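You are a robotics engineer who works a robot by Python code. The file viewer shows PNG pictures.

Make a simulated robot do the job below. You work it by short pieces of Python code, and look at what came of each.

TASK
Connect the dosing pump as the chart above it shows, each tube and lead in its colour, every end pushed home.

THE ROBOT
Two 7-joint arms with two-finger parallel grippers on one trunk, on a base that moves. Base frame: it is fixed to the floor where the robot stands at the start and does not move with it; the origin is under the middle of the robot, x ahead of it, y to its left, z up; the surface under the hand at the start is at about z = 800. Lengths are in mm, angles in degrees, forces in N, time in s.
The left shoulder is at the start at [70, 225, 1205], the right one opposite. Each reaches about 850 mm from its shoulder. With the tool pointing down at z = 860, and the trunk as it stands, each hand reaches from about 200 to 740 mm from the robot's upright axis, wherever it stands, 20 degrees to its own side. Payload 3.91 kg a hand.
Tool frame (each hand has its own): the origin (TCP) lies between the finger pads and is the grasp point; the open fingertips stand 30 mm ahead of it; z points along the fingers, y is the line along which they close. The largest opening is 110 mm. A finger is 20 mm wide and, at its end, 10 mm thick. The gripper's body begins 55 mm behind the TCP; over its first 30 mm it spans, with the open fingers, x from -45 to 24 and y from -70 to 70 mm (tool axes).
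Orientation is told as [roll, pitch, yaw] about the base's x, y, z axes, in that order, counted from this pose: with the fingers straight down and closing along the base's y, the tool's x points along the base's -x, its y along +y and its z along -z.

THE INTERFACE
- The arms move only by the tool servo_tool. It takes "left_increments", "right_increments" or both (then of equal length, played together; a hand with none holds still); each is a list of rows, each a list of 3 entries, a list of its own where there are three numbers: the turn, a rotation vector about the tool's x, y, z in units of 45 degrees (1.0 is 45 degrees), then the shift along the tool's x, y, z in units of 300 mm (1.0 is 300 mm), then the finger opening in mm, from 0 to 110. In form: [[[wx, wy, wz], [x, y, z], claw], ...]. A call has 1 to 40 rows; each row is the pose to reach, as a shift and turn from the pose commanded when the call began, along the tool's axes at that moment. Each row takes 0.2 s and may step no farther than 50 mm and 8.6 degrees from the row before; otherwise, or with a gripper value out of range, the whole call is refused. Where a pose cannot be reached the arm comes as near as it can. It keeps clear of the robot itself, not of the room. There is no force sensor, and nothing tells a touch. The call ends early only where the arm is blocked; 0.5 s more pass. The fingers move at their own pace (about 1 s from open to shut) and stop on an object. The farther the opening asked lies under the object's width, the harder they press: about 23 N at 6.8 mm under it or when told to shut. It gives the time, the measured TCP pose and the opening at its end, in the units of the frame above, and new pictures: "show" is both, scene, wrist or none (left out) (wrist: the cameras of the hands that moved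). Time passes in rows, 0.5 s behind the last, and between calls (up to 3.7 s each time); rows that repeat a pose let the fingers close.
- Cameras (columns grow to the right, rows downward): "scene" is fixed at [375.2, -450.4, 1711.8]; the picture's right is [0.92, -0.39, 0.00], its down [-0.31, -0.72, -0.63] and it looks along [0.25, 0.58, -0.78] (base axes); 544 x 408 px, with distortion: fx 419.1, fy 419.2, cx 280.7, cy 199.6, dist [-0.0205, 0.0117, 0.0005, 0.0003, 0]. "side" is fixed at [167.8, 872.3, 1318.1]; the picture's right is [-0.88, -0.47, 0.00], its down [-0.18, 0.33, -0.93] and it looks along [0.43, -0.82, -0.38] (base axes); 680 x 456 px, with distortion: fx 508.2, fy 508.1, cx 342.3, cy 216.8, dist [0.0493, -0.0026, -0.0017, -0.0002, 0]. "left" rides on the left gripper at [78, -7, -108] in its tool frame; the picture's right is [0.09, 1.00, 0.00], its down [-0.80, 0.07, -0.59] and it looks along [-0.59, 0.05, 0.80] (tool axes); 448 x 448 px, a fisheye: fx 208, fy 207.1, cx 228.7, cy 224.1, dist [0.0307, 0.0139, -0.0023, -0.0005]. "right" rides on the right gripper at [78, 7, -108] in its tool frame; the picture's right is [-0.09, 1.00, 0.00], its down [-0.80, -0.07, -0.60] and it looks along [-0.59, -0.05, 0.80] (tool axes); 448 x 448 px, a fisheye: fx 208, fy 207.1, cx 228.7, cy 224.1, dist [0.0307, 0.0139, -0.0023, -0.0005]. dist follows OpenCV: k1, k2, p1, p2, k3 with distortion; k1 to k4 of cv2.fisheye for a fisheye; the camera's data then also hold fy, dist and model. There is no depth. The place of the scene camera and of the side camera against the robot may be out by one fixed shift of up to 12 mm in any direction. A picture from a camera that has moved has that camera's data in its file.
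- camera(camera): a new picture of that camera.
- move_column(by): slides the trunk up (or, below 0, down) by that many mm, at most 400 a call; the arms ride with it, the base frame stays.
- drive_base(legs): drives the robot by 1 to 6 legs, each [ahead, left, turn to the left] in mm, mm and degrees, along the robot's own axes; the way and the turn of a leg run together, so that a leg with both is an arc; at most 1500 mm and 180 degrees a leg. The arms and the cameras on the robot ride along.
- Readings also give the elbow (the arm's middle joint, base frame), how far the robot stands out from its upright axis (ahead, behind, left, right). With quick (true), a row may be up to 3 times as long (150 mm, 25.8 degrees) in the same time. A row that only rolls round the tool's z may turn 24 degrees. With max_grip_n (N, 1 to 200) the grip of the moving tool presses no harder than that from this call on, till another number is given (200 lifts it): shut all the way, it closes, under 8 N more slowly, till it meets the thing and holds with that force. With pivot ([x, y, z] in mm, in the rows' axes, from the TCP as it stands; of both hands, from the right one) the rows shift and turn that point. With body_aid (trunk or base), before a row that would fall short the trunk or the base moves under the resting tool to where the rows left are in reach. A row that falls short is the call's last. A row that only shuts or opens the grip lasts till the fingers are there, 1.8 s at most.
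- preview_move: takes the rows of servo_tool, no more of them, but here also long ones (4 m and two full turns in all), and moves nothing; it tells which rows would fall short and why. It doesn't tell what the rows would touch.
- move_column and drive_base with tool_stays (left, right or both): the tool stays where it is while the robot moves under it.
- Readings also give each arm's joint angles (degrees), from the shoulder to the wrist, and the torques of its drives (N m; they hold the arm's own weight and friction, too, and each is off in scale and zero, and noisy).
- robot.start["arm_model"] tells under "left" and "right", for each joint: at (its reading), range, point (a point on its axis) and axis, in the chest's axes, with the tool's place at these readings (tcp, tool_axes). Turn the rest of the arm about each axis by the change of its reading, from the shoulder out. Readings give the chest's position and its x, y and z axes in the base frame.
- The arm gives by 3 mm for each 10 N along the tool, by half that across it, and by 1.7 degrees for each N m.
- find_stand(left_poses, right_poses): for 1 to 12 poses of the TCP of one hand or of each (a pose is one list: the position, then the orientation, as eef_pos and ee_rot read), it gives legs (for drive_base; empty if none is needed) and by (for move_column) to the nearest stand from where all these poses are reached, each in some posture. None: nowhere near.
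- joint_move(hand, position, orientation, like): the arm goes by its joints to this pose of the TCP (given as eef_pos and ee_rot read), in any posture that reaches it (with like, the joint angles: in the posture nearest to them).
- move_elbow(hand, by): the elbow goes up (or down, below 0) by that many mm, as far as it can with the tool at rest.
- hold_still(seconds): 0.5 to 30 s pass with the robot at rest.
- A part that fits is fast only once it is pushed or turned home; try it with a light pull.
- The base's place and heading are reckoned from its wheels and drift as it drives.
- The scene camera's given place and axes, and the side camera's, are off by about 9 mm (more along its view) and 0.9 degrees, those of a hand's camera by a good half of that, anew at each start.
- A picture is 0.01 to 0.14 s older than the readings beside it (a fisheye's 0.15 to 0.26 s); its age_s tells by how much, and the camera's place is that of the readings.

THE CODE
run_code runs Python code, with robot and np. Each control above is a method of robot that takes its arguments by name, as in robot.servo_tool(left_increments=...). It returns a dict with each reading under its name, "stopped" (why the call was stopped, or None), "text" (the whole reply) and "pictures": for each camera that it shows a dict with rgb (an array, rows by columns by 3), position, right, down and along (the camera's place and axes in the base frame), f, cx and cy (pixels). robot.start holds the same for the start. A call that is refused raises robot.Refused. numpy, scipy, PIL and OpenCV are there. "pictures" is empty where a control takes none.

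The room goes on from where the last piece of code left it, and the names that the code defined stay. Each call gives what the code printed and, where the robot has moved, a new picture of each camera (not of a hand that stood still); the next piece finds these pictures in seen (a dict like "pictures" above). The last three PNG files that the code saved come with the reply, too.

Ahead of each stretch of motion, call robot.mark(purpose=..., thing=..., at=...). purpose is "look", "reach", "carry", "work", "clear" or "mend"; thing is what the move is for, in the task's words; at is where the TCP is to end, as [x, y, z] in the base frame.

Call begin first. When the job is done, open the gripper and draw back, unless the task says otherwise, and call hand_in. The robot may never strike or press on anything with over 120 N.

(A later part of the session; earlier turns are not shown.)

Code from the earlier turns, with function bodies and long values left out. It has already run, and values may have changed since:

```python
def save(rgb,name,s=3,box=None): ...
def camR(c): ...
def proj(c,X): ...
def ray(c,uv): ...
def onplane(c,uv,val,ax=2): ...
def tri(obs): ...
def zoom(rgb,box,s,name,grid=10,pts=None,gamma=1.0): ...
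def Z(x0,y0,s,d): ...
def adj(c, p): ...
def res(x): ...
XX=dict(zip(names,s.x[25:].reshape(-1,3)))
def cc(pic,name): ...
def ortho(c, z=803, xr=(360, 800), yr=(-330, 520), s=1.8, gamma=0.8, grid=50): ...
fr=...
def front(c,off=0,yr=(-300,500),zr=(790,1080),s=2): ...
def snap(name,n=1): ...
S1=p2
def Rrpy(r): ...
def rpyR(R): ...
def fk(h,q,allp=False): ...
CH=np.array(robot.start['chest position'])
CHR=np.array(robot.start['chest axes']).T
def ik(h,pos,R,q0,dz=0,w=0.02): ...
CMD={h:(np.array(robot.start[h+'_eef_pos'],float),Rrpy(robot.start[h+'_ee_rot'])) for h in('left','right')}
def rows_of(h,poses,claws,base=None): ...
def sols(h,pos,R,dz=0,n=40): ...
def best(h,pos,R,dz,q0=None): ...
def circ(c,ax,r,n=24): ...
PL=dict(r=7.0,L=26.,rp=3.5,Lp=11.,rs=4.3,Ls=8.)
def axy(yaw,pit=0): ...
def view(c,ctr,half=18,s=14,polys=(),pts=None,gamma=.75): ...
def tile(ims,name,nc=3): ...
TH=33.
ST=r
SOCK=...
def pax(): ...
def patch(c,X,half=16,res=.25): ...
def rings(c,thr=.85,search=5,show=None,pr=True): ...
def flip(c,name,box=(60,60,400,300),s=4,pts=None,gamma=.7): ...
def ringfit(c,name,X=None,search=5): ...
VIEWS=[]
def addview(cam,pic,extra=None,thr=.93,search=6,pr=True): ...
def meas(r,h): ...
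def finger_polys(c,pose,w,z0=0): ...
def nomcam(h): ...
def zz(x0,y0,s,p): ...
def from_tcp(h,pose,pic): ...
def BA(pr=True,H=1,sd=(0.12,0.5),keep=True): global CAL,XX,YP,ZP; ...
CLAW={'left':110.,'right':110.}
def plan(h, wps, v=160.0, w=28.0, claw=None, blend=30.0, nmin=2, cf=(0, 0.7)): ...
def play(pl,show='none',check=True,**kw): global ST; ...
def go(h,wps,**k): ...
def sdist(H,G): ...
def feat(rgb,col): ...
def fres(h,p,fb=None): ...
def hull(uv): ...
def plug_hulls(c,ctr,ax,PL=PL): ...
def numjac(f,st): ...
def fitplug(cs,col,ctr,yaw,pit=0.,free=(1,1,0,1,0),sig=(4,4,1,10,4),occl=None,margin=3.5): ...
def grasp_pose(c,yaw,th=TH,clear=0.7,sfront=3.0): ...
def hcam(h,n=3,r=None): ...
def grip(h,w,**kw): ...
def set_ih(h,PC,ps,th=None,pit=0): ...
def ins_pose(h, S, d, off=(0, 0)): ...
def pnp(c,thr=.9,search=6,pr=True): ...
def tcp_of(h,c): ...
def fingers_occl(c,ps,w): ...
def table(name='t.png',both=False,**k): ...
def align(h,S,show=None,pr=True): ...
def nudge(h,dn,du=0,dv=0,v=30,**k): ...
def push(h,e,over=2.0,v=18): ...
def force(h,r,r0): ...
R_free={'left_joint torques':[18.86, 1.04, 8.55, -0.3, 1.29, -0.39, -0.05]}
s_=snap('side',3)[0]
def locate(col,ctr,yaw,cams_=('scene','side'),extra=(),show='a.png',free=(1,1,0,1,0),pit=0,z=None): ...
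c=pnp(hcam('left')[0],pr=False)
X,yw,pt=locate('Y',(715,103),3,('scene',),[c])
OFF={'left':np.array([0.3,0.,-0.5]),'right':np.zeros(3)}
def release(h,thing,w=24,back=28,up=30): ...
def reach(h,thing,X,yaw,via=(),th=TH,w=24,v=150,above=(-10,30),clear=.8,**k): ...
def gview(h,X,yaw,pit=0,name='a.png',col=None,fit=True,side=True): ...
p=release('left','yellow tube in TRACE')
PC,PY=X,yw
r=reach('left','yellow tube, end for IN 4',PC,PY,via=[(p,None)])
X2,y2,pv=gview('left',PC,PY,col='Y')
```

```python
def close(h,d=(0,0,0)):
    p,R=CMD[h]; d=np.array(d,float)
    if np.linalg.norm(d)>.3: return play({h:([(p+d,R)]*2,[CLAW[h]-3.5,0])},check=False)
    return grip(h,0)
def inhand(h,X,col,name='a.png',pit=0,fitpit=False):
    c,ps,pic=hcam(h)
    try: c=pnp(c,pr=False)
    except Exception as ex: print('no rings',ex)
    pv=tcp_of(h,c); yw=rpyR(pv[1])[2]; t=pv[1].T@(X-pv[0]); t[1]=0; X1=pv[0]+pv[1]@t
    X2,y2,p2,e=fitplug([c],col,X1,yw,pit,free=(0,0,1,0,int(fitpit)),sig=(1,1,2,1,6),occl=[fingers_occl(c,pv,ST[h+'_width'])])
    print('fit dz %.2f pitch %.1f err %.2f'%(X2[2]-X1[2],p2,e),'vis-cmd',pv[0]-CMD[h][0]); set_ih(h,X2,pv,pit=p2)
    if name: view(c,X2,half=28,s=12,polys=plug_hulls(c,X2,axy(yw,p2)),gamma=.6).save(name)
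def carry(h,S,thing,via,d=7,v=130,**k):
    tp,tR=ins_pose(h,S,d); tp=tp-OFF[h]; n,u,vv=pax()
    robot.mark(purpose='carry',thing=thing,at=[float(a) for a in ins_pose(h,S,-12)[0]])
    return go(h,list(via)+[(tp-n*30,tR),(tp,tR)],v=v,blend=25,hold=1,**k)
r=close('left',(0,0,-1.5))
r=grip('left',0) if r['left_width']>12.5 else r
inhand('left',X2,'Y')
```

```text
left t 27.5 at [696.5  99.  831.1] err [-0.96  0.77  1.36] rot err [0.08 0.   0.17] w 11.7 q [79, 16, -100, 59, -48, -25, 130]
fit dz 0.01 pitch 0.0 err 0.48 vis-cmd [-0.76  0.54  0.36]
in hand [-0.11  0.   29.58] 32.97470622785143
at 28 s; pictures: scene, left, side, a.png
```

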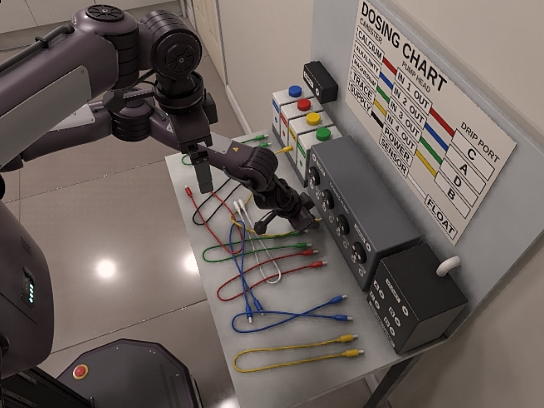

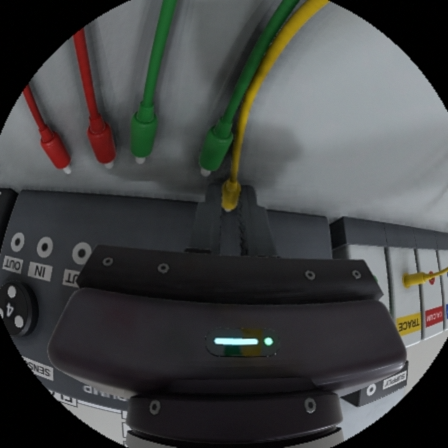

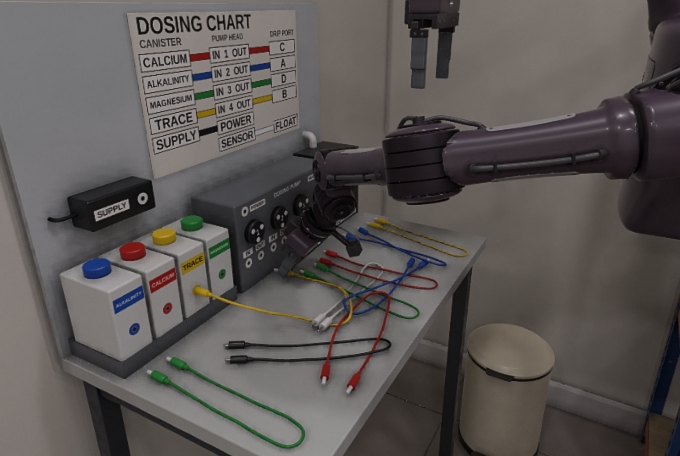

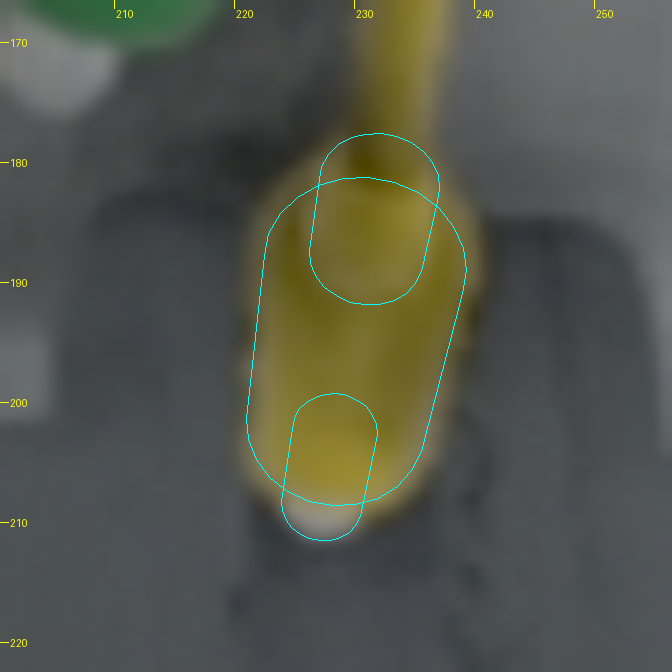

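```python
p0=CMD['left'][0]
r=carry('left','IN4','yellow tube to IN 4',[(p0+[-22,-5,52],None)],v=120)
e=align('left','IN4','a.png'); table('b.png')
```

```text
left t 30.8 at [686.7 -62.6 882.1] err [ 1.01 -0.95  0.24] rot err [-0.   -0.03 -0.02] w 11.7 q [82, -7, -96, 42, -56, -26, 131]
tip: before panel 6.34 left -2.37 up -0.12 | yaw err -0.27 pitch 0.29 | vis-read [-0.24 -1.2  -1.05] | vis-cmd [ 0.77 -2.14 -0.82]
at 31 s; pictures: scene, left, side, a.png, b.png
```

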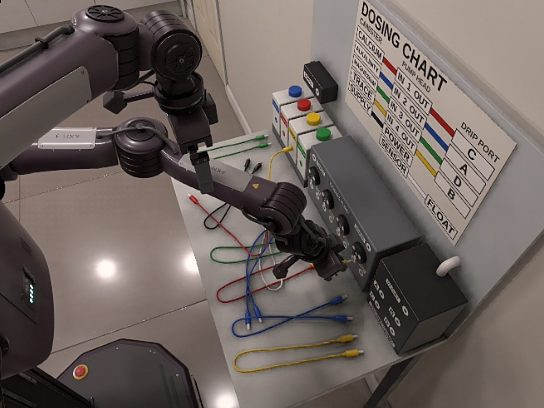

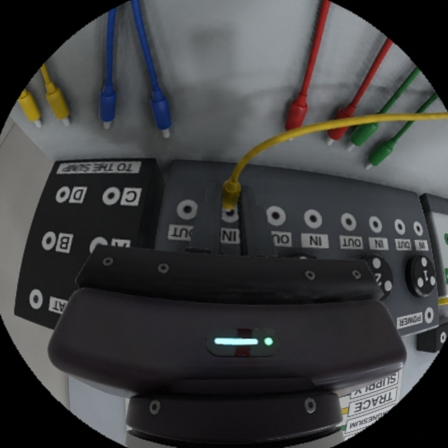

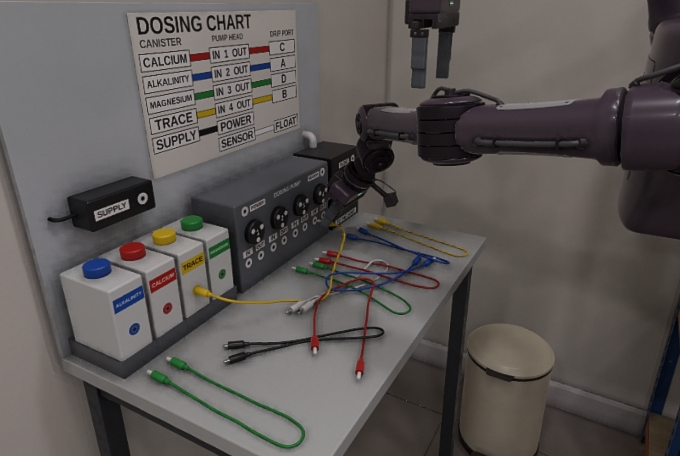

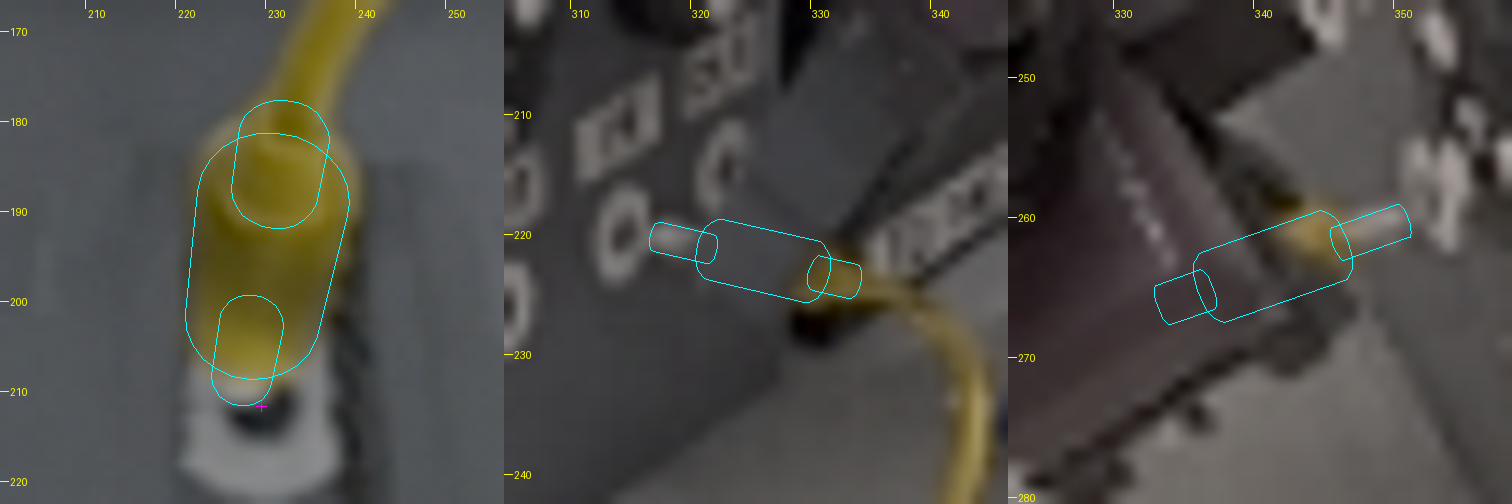

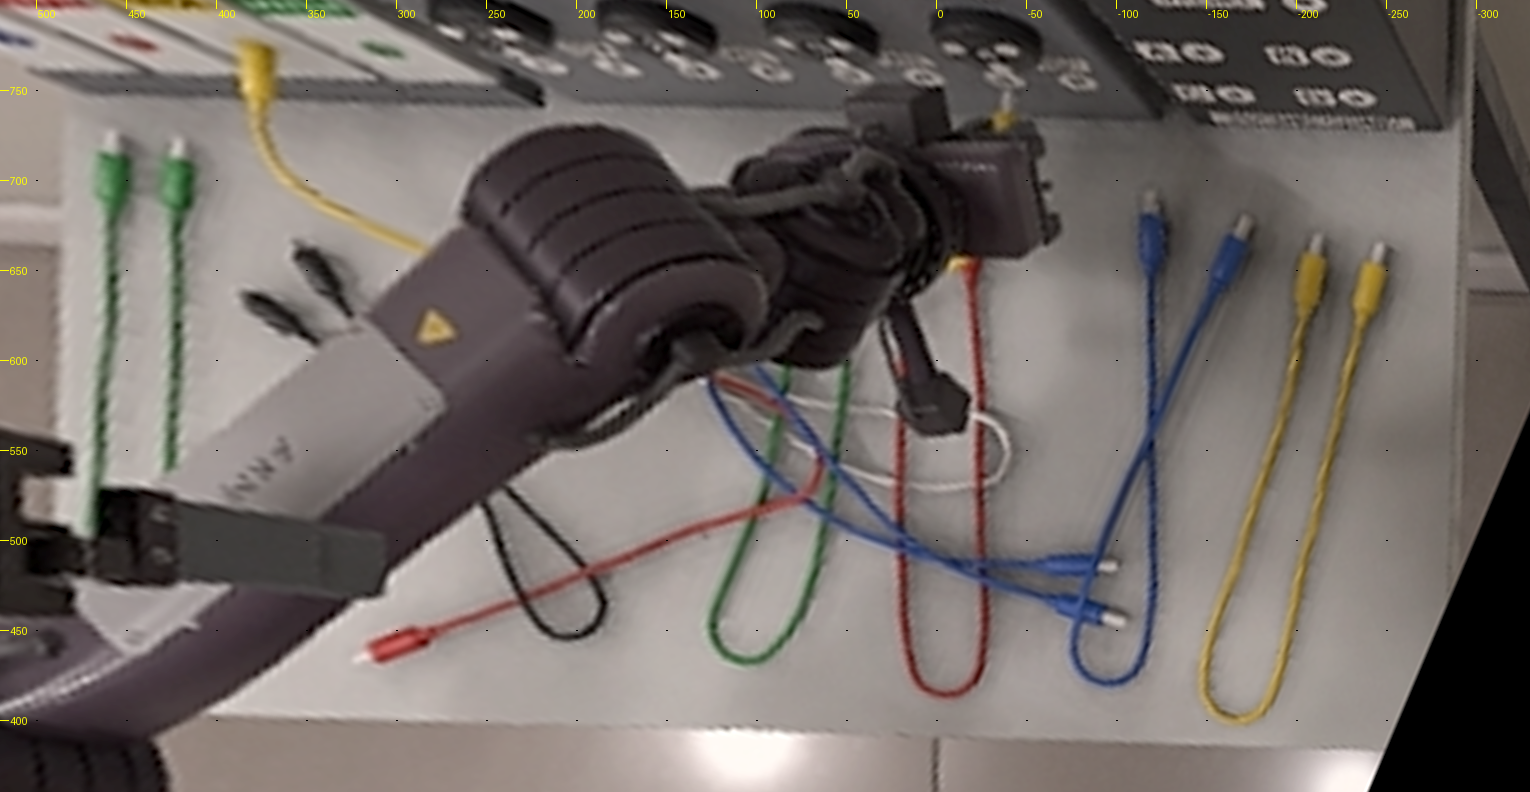

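```python
def seat(h,S,thing,e,over=6.5,name='a.png',tol=.9):
    if max(abs(e[1]),abs(e[2]))>1.2 and e[0]>3:
        nudge(h,e[0]-2.2,-e[1],-e[2],v=25); e=align(h,S)
        if max(abs(e[1]),abs(e[2]))>1.6: print('not aligned'); return e,False
    r0=ST
    robot.mark(purpose='work',thing='push '+thing+' home and pull lightly',at=[float(a) for a in ins_pose(h,S,-12)[0]])
    r=push(h,e,over=over,v=24); F=force(h,r,r0); e1=align(h,S,name); print('push force',F)
    return e1,r0
def pull(h,S,r0,F_target=-4.5):
    F=force(h,ST,r0)[0]; e1=align(h,S,pr=False); d=np.clip((F-F_target)/2.25,2,12)
    r=nudge(h,-d,v=25); F2=force(h,r,r0); e2=align(h,S); print('pulled by %.1f, force'%d,F2,'moved out %.2f'%(e2[0]-e1[0])); return e2
e1,r0=seat('left','IN4','yellow tube in IN 4',e)
```

```text
left t 32.3 at [690.  -60.3 882.5] err [ 0.1  -0.88  0.52] rot err [-0.08 -0.02 -0.07] w 11.7 q [82, -7, -96, 41, -56, -25, 130]
tip: before panel 1.98 left 0.77 up 0.46 | yaw err -0.25 pitch 0.27 | vis-read [ 0.93 -0.51 -0.87] | vis-cmd [ 1.03 -1.39 -0.35]
left t 33.8 at [705.2 -60.5 882.3] err [-5.14  0.37  0.78] rot err [ 0.1   0.37 -0.07] w 11.7 q [81, -14, -96, 27, -54, -21, 124]
tip: before panel -13.34 left 0.05 up -0.39 | yaw err -0.27 pitch -0.36 | vis-read [ 1.28 -1.58 -1.07] | vis-cmd [-3.86 -1.22 -0.3 ]
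push force [13.96 -3.33 -5.77]
at 34 s; pictures: scene, left, side, a.png
```

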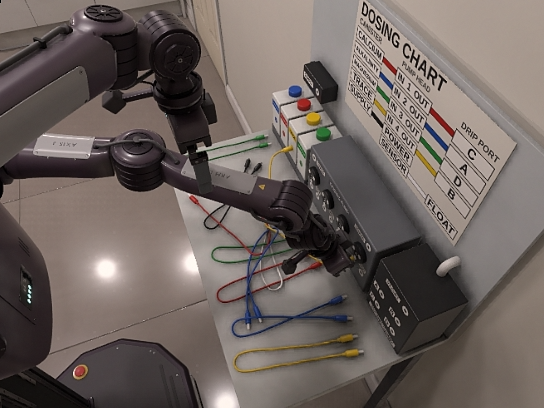

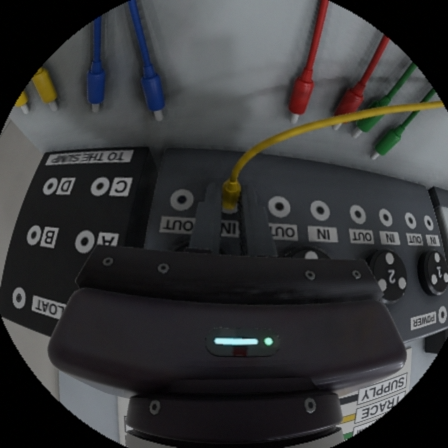

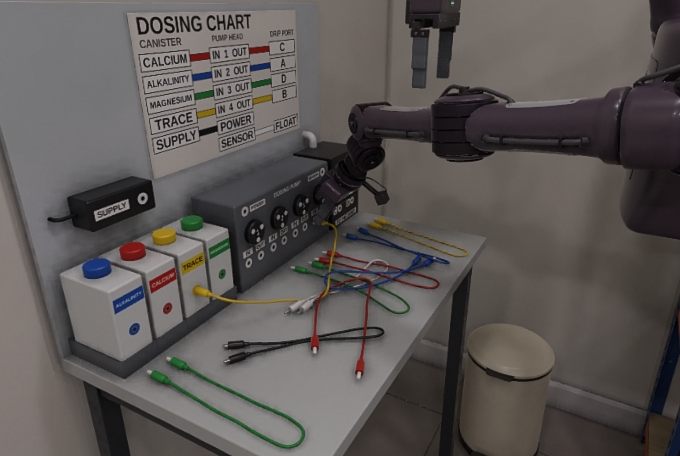

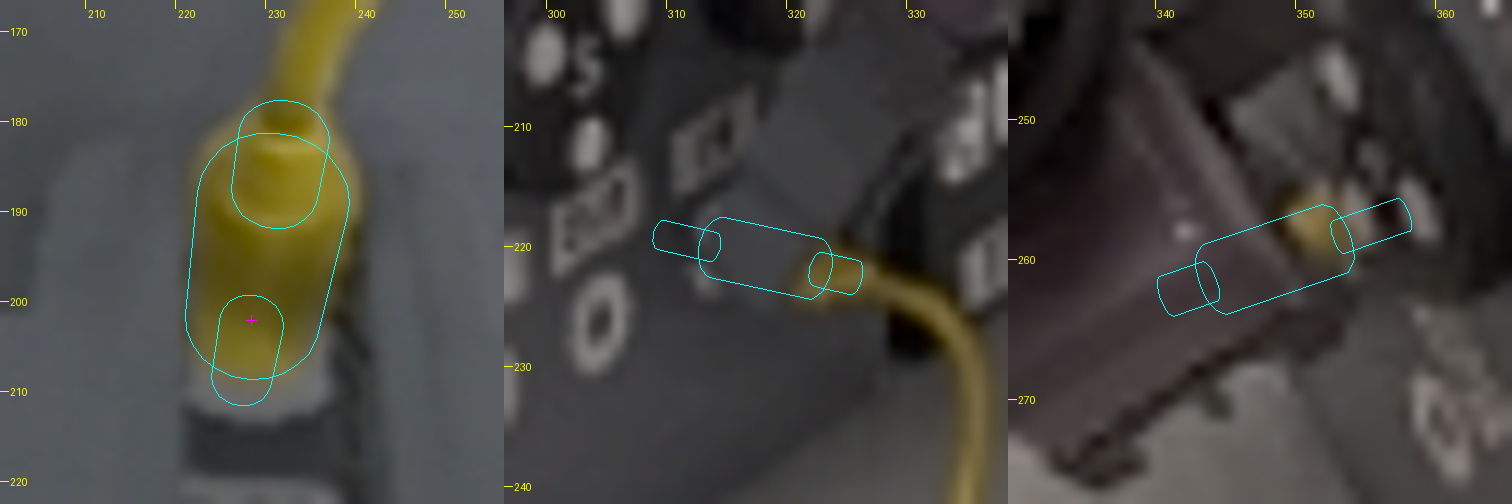

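```python
e2=pull('left','IN4',r0)
s_=snap('side',3)[0]; zoom(s_['rgb'],(180,215,460,400),5,'a.png',gamma=.7)
c,ps,pic=hcam('right'); ortho(c,z=ZP-3).save('b.png')
```

```text
left t 35.2 at [704.8 -60.3 881.8] err [2.66 0.3  0.28] rot err [-0.18 -0.32 -0.23] w 11.7 q [81, -10, -96, 34, -54, -23, 127]
tip: before panel -13.27 left 0.11 up -0.26 | yaw err -0.27 pitch 0.55 | vis-read [ 1.23 -1.6  -1.08] | vis-cmd [ 3.89 -1.31 -0.81]
pulled by 8.2, force [-4.3   1.09 -1.31] moved out 0.07
at 36 s; pictures: scene, side, a.png, b.png
```

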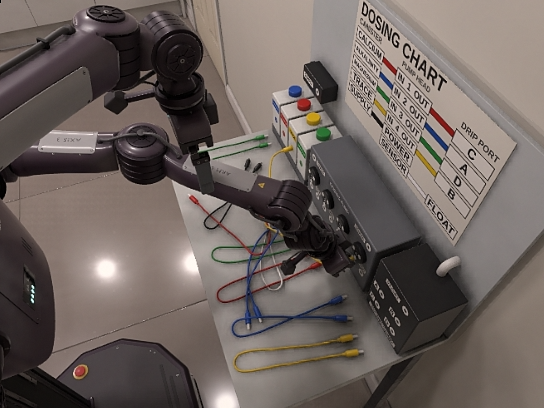

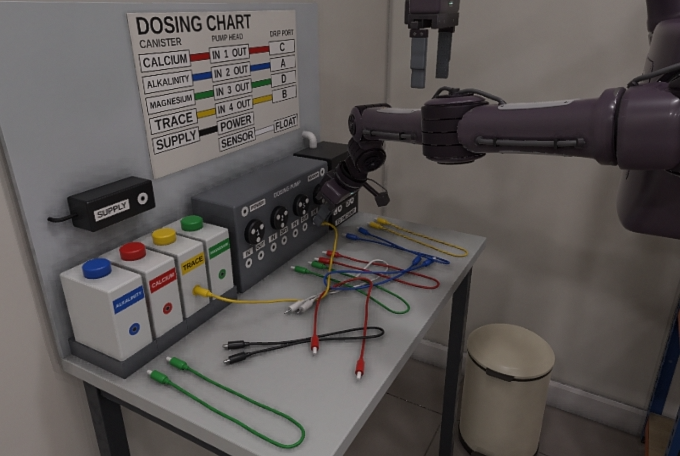

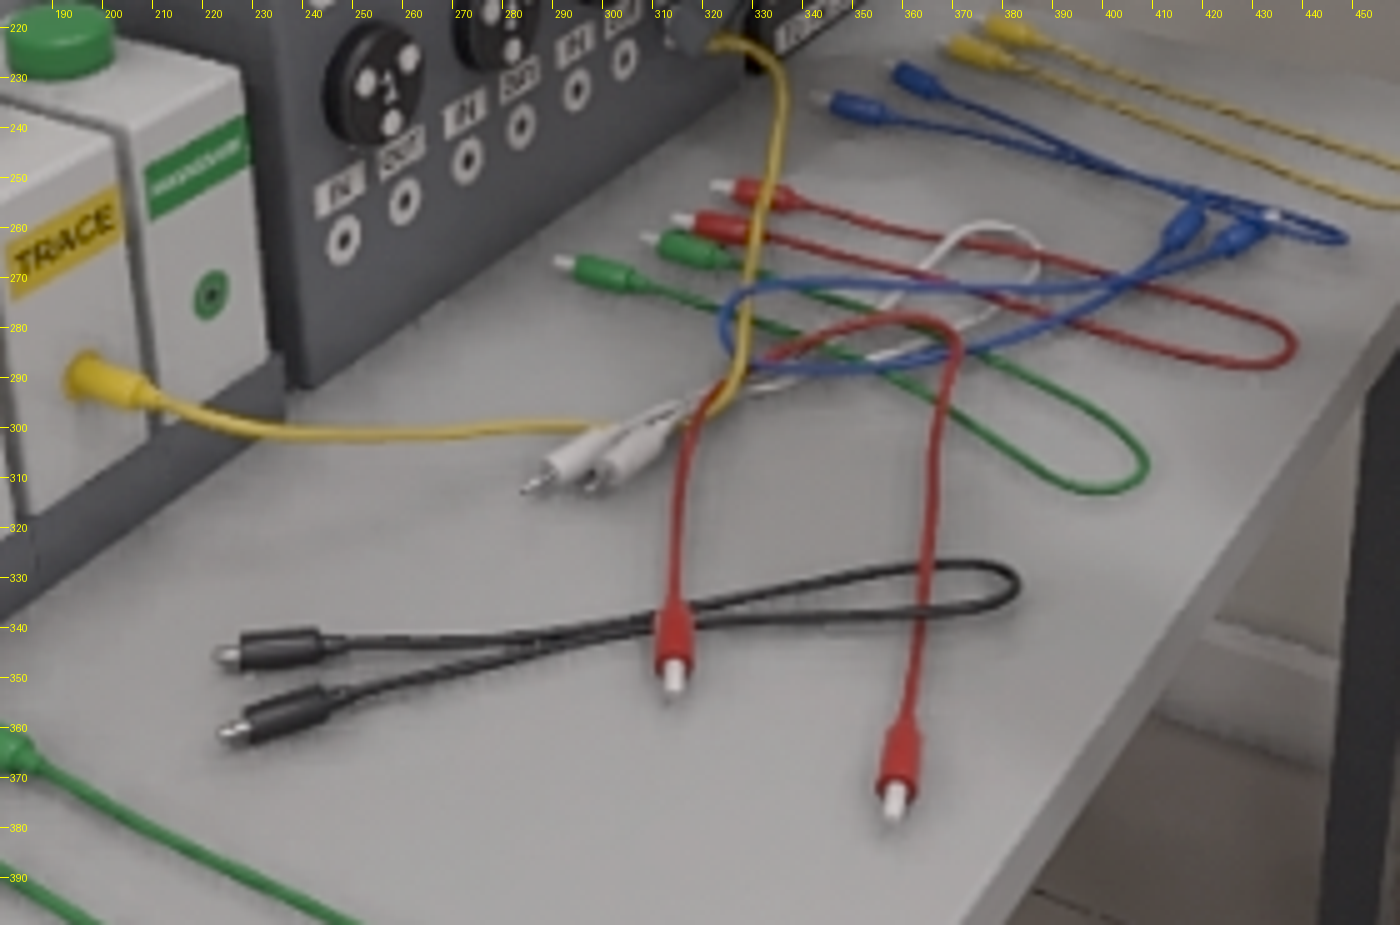

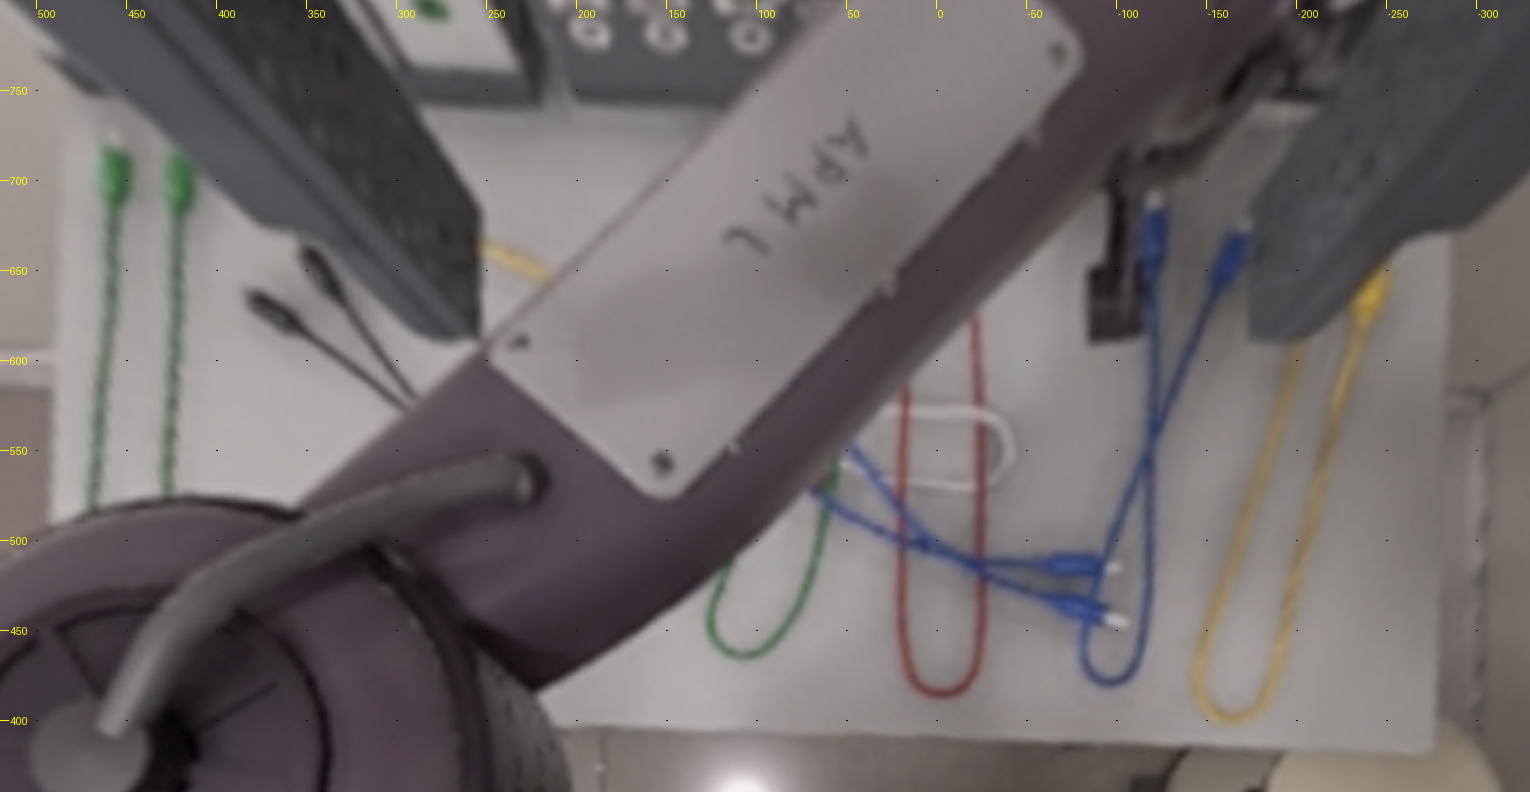

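```python
p=release('left','yellow tube in IN 4',back=25,up=40)
wait=np.array([590,260,950.]); robot.mark(purpose='clear',thing='yellow tube in IN 4',at=wait.tolist())
r=go('left',[(p,None),(wait,Rrpy([0,-TH,0]))],v=190,blend=30)
table('b.png',both=True,xr=(380,780))
q0=np.array(ST['right_joint angles'])
for tp in ([560,-40,950.],[520,-120,1000.]):
  tp=np.array(tp); tR=Rrpy([0,-TH,0])
  for like in ([40,12,-28,72,-34,-68,61],[85,15,-100,90,-50,-25,135]):
    q,e=ik('right',tp,tR,np.array(like,float),w=0.01); print(q.round(0),round(e,2),(CHR@fk('right',q,True)[2][3]+CH).round(0))
    for t in np.linspace(0,1,8):
        p,R=fk('right',q0+(q-q0)*t); print('   ',(CHR@p+CH).round(0),rpyR(CHR@R).round(0))
```

```text
left t 36.7 at [702.3 -60.6 881.5] err [ 0.16 -0.   -0.02] rot err [ 0.    0.07 -0.22] w 24.0 q [81, -11, -96, 33, -55, -23, 127]
left t 42.3 at [590.2 260.2 949.1] err [ 0.2  0.2 -0.9] rot err [ 0.08 -0.2  -0.05] w 24.0 q [19, -5, 14, 107, -30, -92, 15]
[ 24.   1. -24. 103. -35. -95.  59.] 0.0 [ 210. -220.  938.]
    [ 438.   41. 1232.] [-0. -0. -0.]
    [ 421.  147. 1132.] [ 12.   5. -20.]
    [ 373.  249. 1102.] [ 21.  27. -45.]
    [ 352.  316. 1140.] [ -5.  56. -96.]
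    [ 398.  322. 1194.] [-68.  39. 179.]
    [ 496.  254. 1194.] [-76. -10. 141.]
    [ 575.  123. 1102.] [-43. -48.  81.]
    [560. -40. 950.] [ -0. -33.  -0.]
[ 94.  22. -98.  97. -73. -29. 163.] 0.0 [ 356. -318. 1219.]
    [ 438.   41. 1232.] [-0. -0. -0.]
    [ 468.   52. 1183.] [  6.   1. -49.]
    [ 493.   57. 1138.] [   6.   10. -100.]
    [ 514.   54. 1095.] [  -3.   16. -152.]
    [ 532.   43. 1055.] [-17.  12. 154.]
    [ 546.   24. 1018.] [-24.  -3. 104.]
    [555.  -4. 982.] [-20. -21.  55.]
    [560. -40. 950.] [  0. -33.   0.]
[  15.   -5.   -9.  120.  -32. -105.   38.] 0.0 [ 168. -193.  922.]
    [ 438.   41. 1232.] [-0. -0. -0.]
    [ 395.  158. 1116.] [ 12.   6. -14.]
    [ 308.  268. 1096.] [ 24.  28. -32.]
    [ 262.  333. 1174.] [  8.  63. -73.]
    [ 317.  321. 1274.] [-82.  49. 177.]
    [ 449.  223. 1293.] [-88.  -5. 143.]
    [ 551.   61. 1181.] [-54. -50.  88.]
    [ 520. -120. 1000.] [ -0. -33.  -0.]
[101.  39. -97. 115. -78. -24. 164.] 0.0 [ 312. -398. 1248.]
    [ 438.   41. 1232.] [-0. -0. -0.]
    [ 459.   39. 1186.] [  5.   2. -50.]
    [ 476.   31. 1144.] [   4.    9. -101.]
    [ 489.   16. 1106.] [  -4.   14. -154.]
    [ 500.   -6. 1073.] [-16.   9. 154.]
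    [ 510.  -36. 1044.] [-22.  -4. 104.]
    [ 517.  -75. 1019.] [-18. -20.  55.]
    [ 520. -120. 1000.] [  0. -33.   0.]
at 42 s; pictures: scene, left, side, b.png
```

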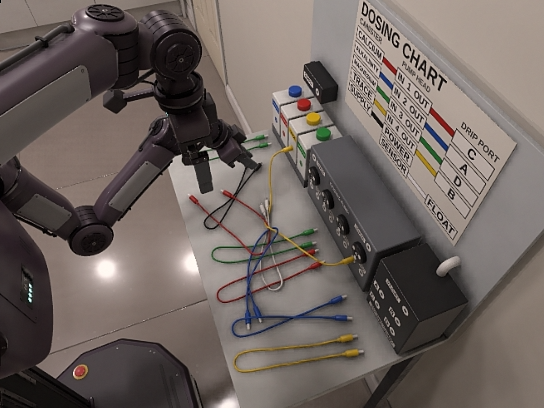

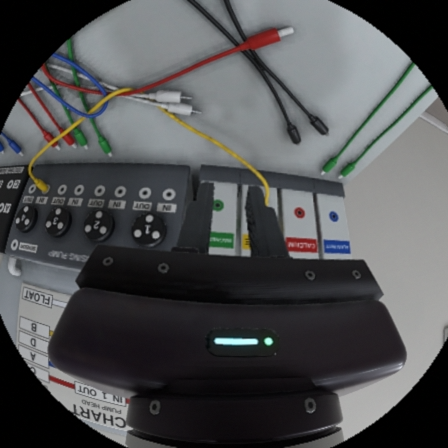

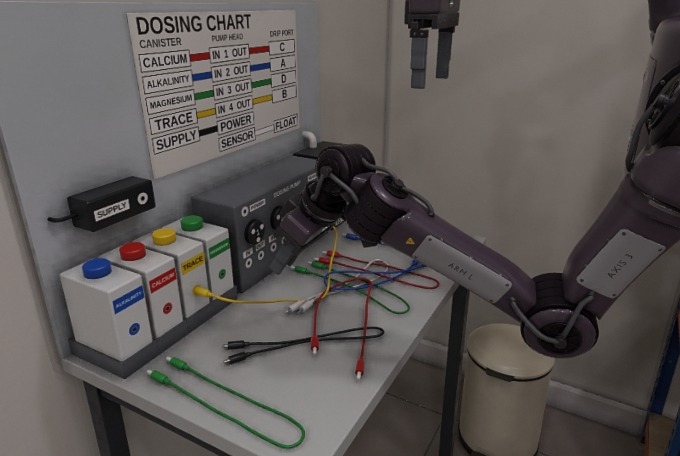

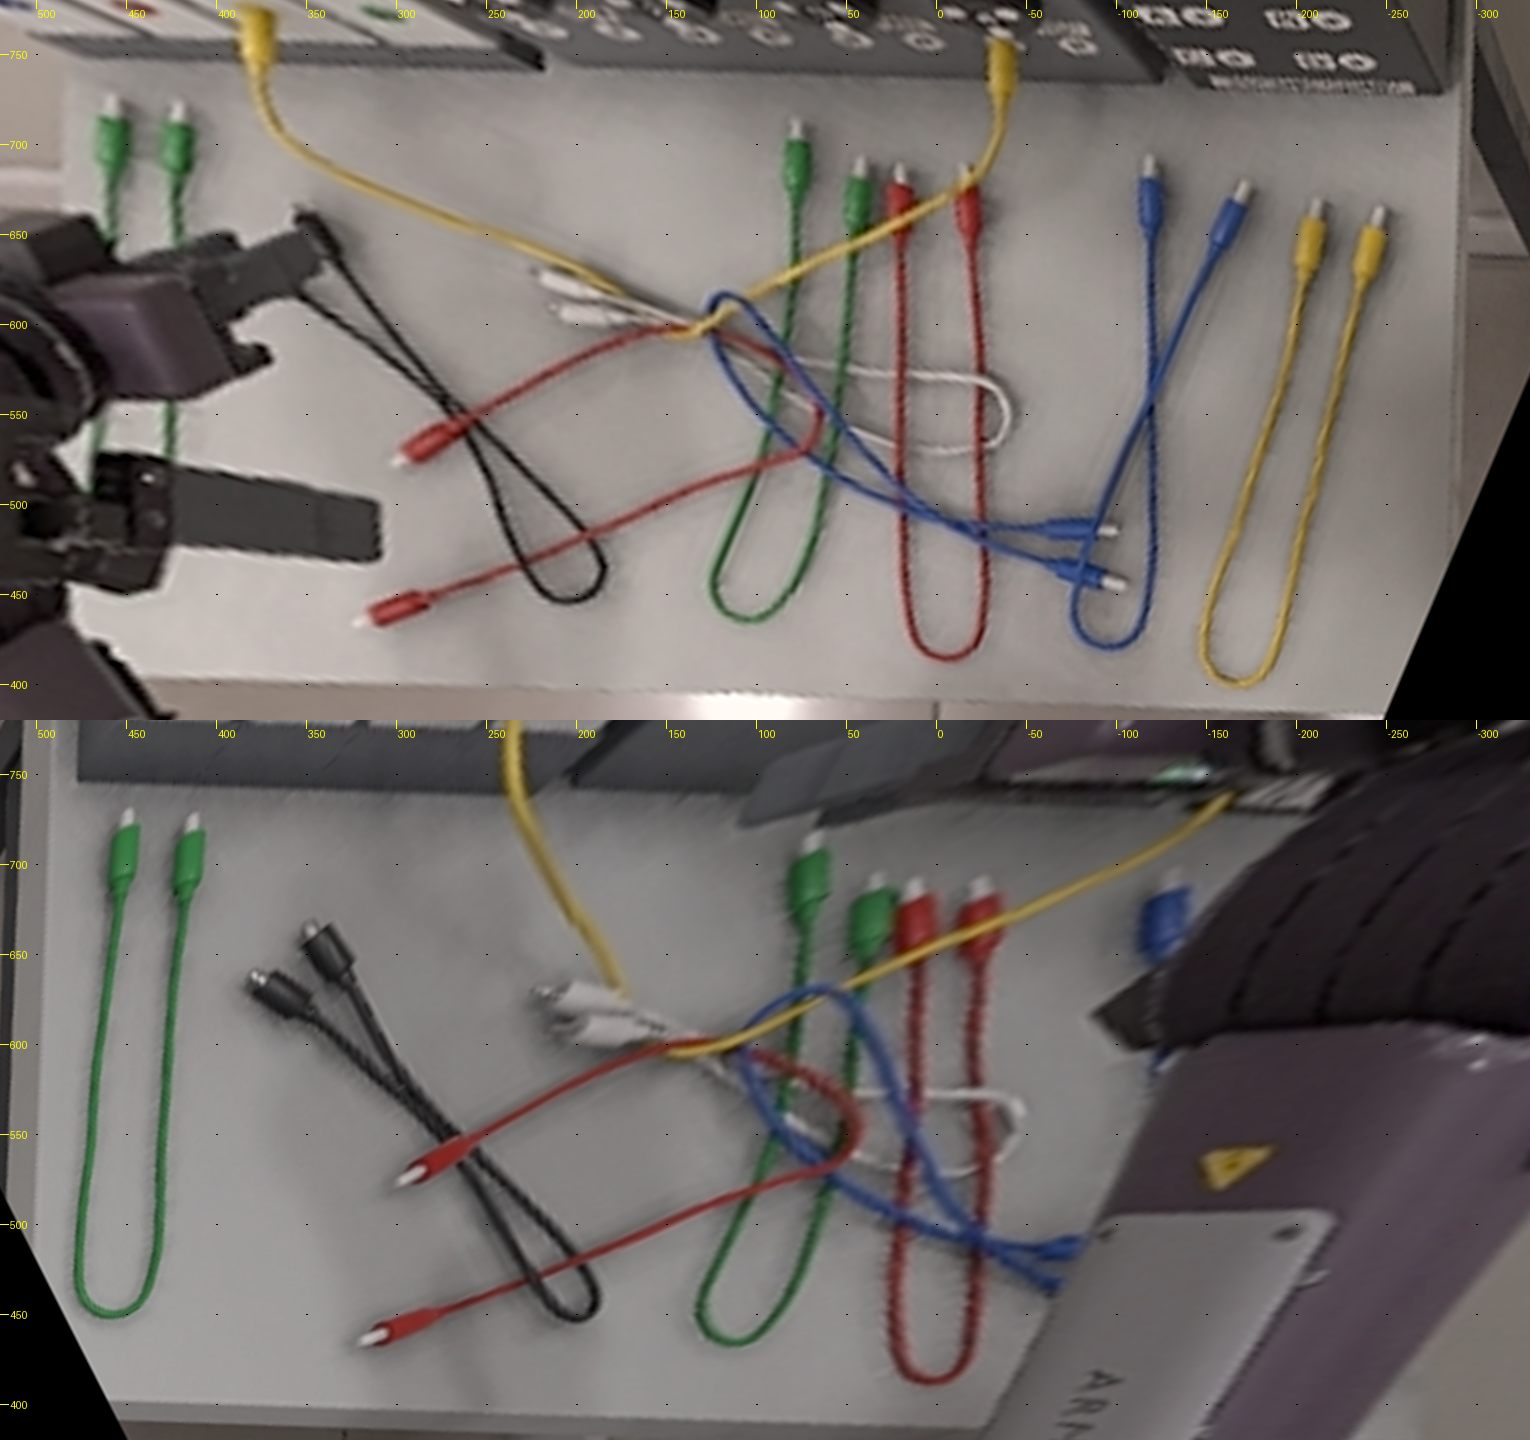

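```python
X,yw,pt=locate('R',(660,-20),4,('scene','side'),show=None); PC,PY=X,yw
gp,gR=grasp_pose(PC,PY)
tp=gp-gR@np.array([0,0,105.]); print(tp)
q,e=ik('right',tp,gR,np.array([88,15,-100,85,-60,-25,150.]),w=0.01); print(q,e)
robot.mark(purpose='reach',thing='red tube, end for port C',at=[float(v) for v in gp])
r=robot.joint_move(hand='right',position=tp.tolist(),orientation=rpyR(gR).tolist(),like=q.tolist()); print(r['text'][:620])
CMD['right']=(tp,gR); ST=r
```

```text
plug [662.7  -19.35 805.34] yaw 3.7 pitch 0.0 err 0.81
[589.94 -24.12 918.7 ]
[  90.82   18.78 -101.4    88.2   -64.1   -28.68  152.04] 0.0002635637348528482
time_s: 49.5
left_eef_pos: [590.3, 259.7, 949.3]
left_ee_rot: [0.1, -33.2, -0.2]
left_width: 24.0
left_joint angles: [19.1, -4.9, 14.2, 107.1, -29.6, -92.3, 14.4]
left_joint torques: [12.84, 0.63, -1.08, 7.69, 0.18, 0.5, -0.02]
left_elbow: [185.7, 203.1, 927.9]
right_eef_pos: [591.2, -23.5, 918.8]
right_ee_rot: [-0.2, -32.9, 3.9]
right_width: 110.1
right_joint angles: [89.0, 19.5, -98.0, 88.9, -66.8, -30.7, 151.5]
right_joint torques: [20.72, -0.61, 8.65, 0.22, 0.47, -0.71, -0.17]
right_elbow: [357.3, -308.7, 1193.7]
trunk travel left (down, up): [-700.0, 240.0]
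robot x, y, heading: [0.6, 0.3, -0.0]
stands out: [
at 50 s; pictures: scene, right, side
```

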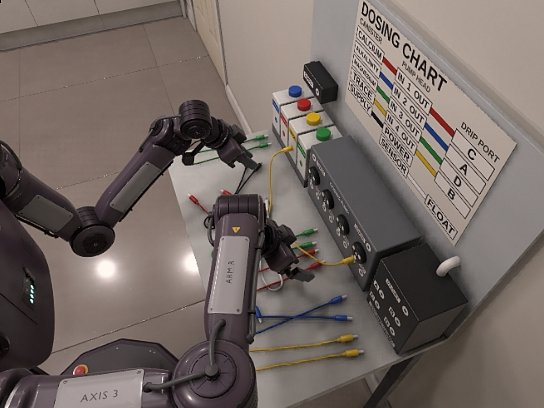

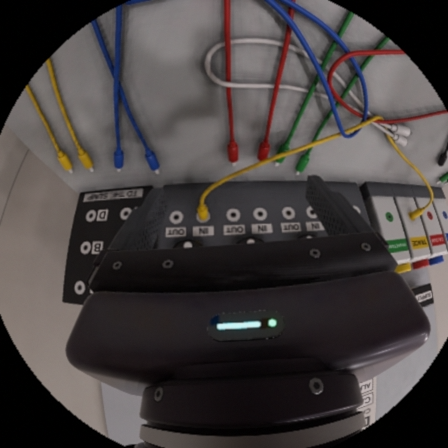

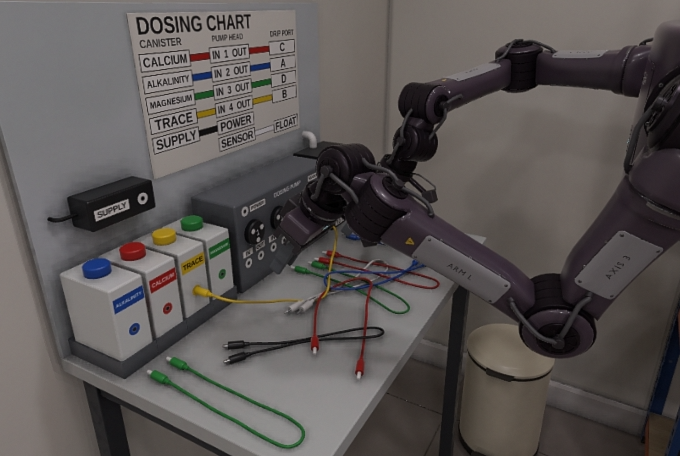

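```python
USED={'TRA','IN4'}
SOCK=[n for n in SOCK if n not in USED]
def addv(h,thr=.93):
    c,ps,pic=hcam(h); o=rings(c,thr=thr,search=6); VIEWS.append(dict(cam=h,pic=pic,pose=ps,obs={n:(v[0],.15) for n,v in o.items()}))
addv('right'); addv('left')
BA(H=2,sd=(.15,.9))
for n in fr+['SUP']: print(n,XX[n],end='; ')
c,ps,pic=hcam('right'); c=pnp(c); pv=tcp_of('right',c); print('vis-cmd',pv[0]-CMD['right'][0])
PC,PY,_=locate('R',PC,PY,('scene',),[c])
flip(c,'b.png',(0,0,448,300),3)
```

```text
CAL 0.95 [2.96 3.48] | MAG 0.96 [1.75 2.8 ] | OUT2 0.96 [0.75 2.07] | IN3 0.96 [0.85 1.96] | OUT3 0.96 [0.93 1.86] | OUT4 0.97 [1.25 1.47] | B 0.99 [1.64 0.42] | D 0.98 [2.24 0.88] | FLOAT 0.99 [1.52 0.36] | 
ALK 0.97 [ 0.81 -0.78] | CAL 0.97 [ 0.38 -0.71] | IN1 0.96 [ 0.26 -0.84] | OUT1 0.96 [ 0.29 -0.89] | IN2 0.96 [ 0.18 -0.88] | OUT2 0.96 [ 0.11 -0.82] | IN3 0.96 [ 0.28 -0.82] | OUT3 0.96 [ 0.45 -0.75] | OUT4 0.94 [ 0.35 -0.73] | SENSOR 0.98 [ 0.52 -0.76] | 
H 2 cost 76.3382061507578 plug z 805.4099989823877 plane [735.39   0.03] IN1 [741.1  176.92 856.72]
   scene [-0.63  0.02 -0.28  7.21  2.35  0.82]
   side [-0.48  0.32  0.49 -2.2  -3.27  1.16]
   right [ 0.12  0.22  0.37 -6.45  6.55  0.4 ]
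   left [-0.58  0.35  0.2  -1.46  1.57  0.48]
[[-0.07 -0.   -0.05  0.36  0.16 -0.06]
 [-0.04  0.01 -0.03  0.1   0.77 -0.13]
 [-0.03 -0.02  0.03 -0.16 -0.03 -0.35]
 [ 0.06  0.03  0.02 -0.22 -0.62  0.05]
 [ 0.1  -0.14 -0.15  0.06 -0.72  0.11]
 [-0.06 -0.05 -0.01 -0.11  0.38 -0.09]]
IN1 [741.1  176.92 856.72]; OUT1 [739.87 138.85 856.71]; IN2 [738.52  96.9  856.73]; OUT2 [737.28  58.84 856.66]; IN3 [735.95  16.78 856.71]; OUT3 [734.74 -21.21 856.66]; IN4 [733.35 -63.17 856.7 ]; OUT4 [ 732.16 -101.3   856.69]; POWER [740.95 176.33 964.88]; SENSOR [ 732.14 -100.2   964.9 ]; A [ 729.62 -180.33  898.83]; B [ 727.56 -244.18  898.79]; C [ 729.65 -180.47  846.71]; D [ 727.6  -244.34  846.71]; FLOAT [ 727.44 -247.24  958.86]; ALK [749.63 443.3  868.87]; CAL [747.5  379.17 868.83]; TRA [745.48 315.51 868.86]; MAG [743.37 251.04 868.84]; SUP [ 819.47  332.06 1030.05]; pnp ['CAL', 'MAG', 'OUT2', 'IN3', 'OUT3', 'OUT4', 'B', 'D', 'FLOAT'] res px [-0.01, -0.02, 0.0, 0.05, 0.02, 0.01, -0.0, -0.02, 0.0, -0.04, -0.03, -0.01, 0.02, 0.03, 0.0, 0.02, -0.01, -0.02]
vis-cmd [ 1.01  0.45 -0.9 ]
plug [663.12 -19.25 805.41] yaw 2.6 pitch 0.0 err 0.35
at 50 s; pictures: a.png, b.png
```

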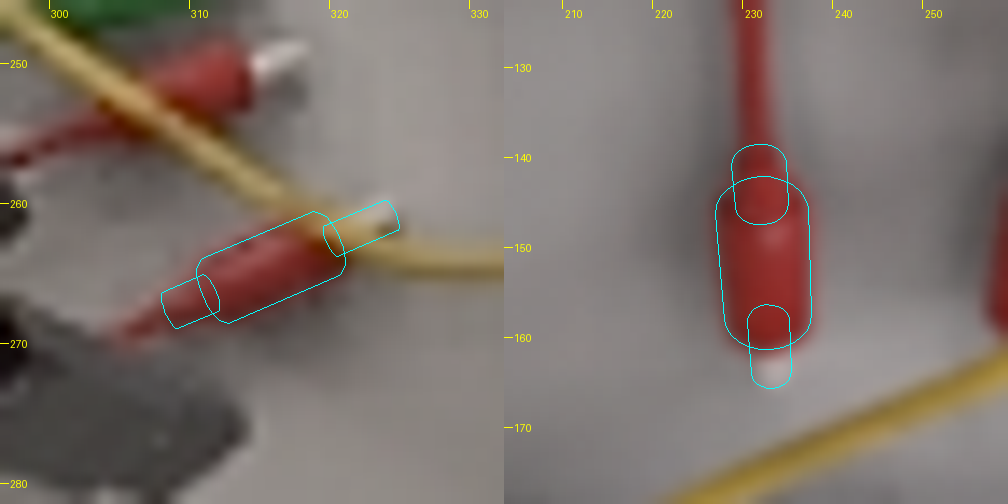

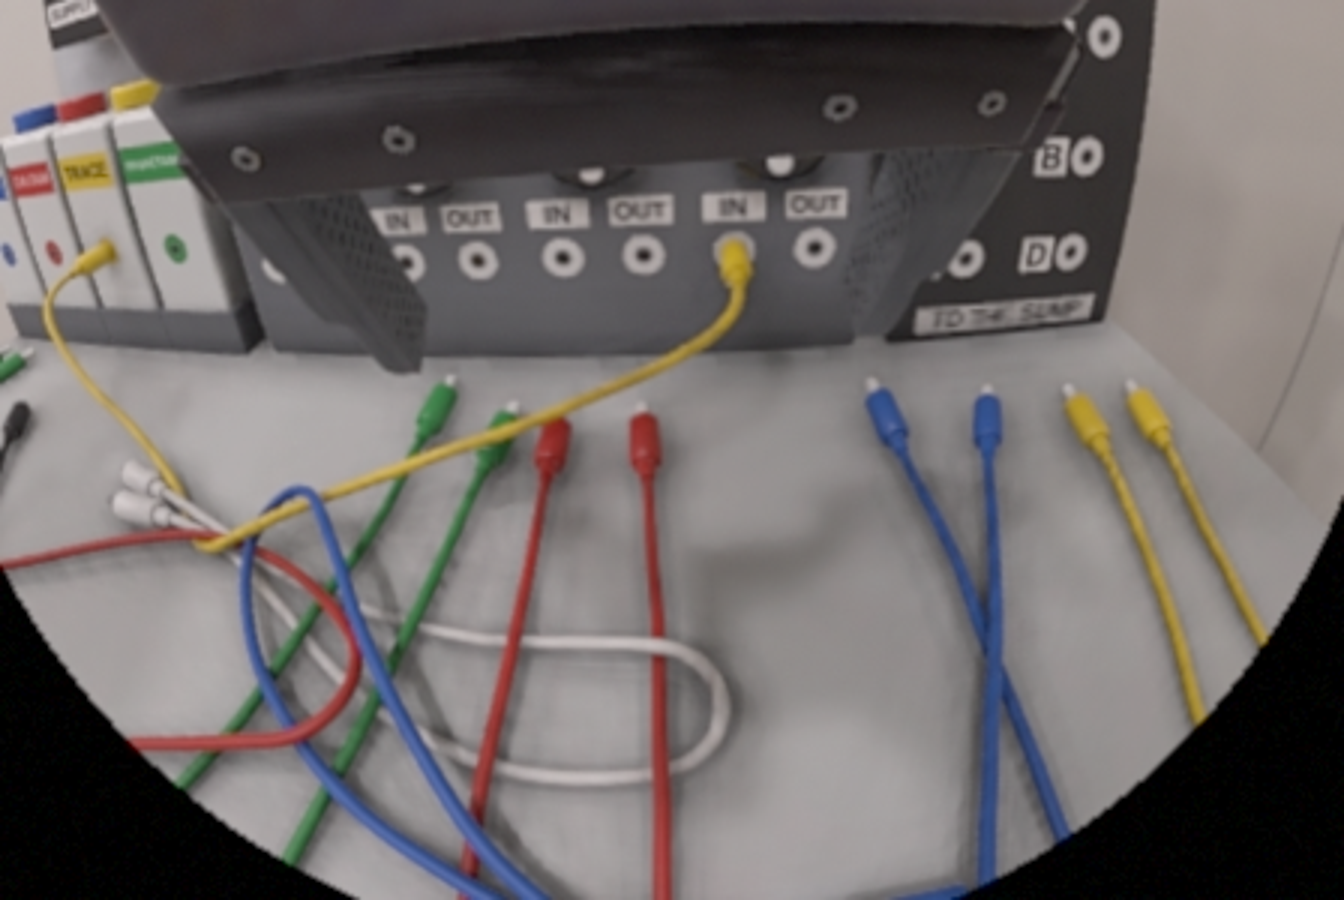

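```python
OFF['right']=np.array([.5,.3,-.3]); OFF['left']=np.array([0.,0,0.])
r=reach('right','red tube, end for port C',PC,PY,v=72,above=(-24,28),clear=.9)
X2,y2,pv=gview('right',PC,PY,col='R')
```

```text
right t 51.8 at [647.1 -21.6 830.8] err [ 0.19 -1.35 -0.42] rot err [-0.24 -0.21  0.08] w 24.1 q [80, 12, -104, 67, -50, -29, 137]
vis-cmd [ 0.14 -1.4  -1.27] | tip over table -0.02 | plug centre ahead of tip 8.1, left 1.2, yaw diff -0.6 | moved [ 0.04 -0.58  0.  ]
at 52 s; pictures: scene, right, side, a.png
```

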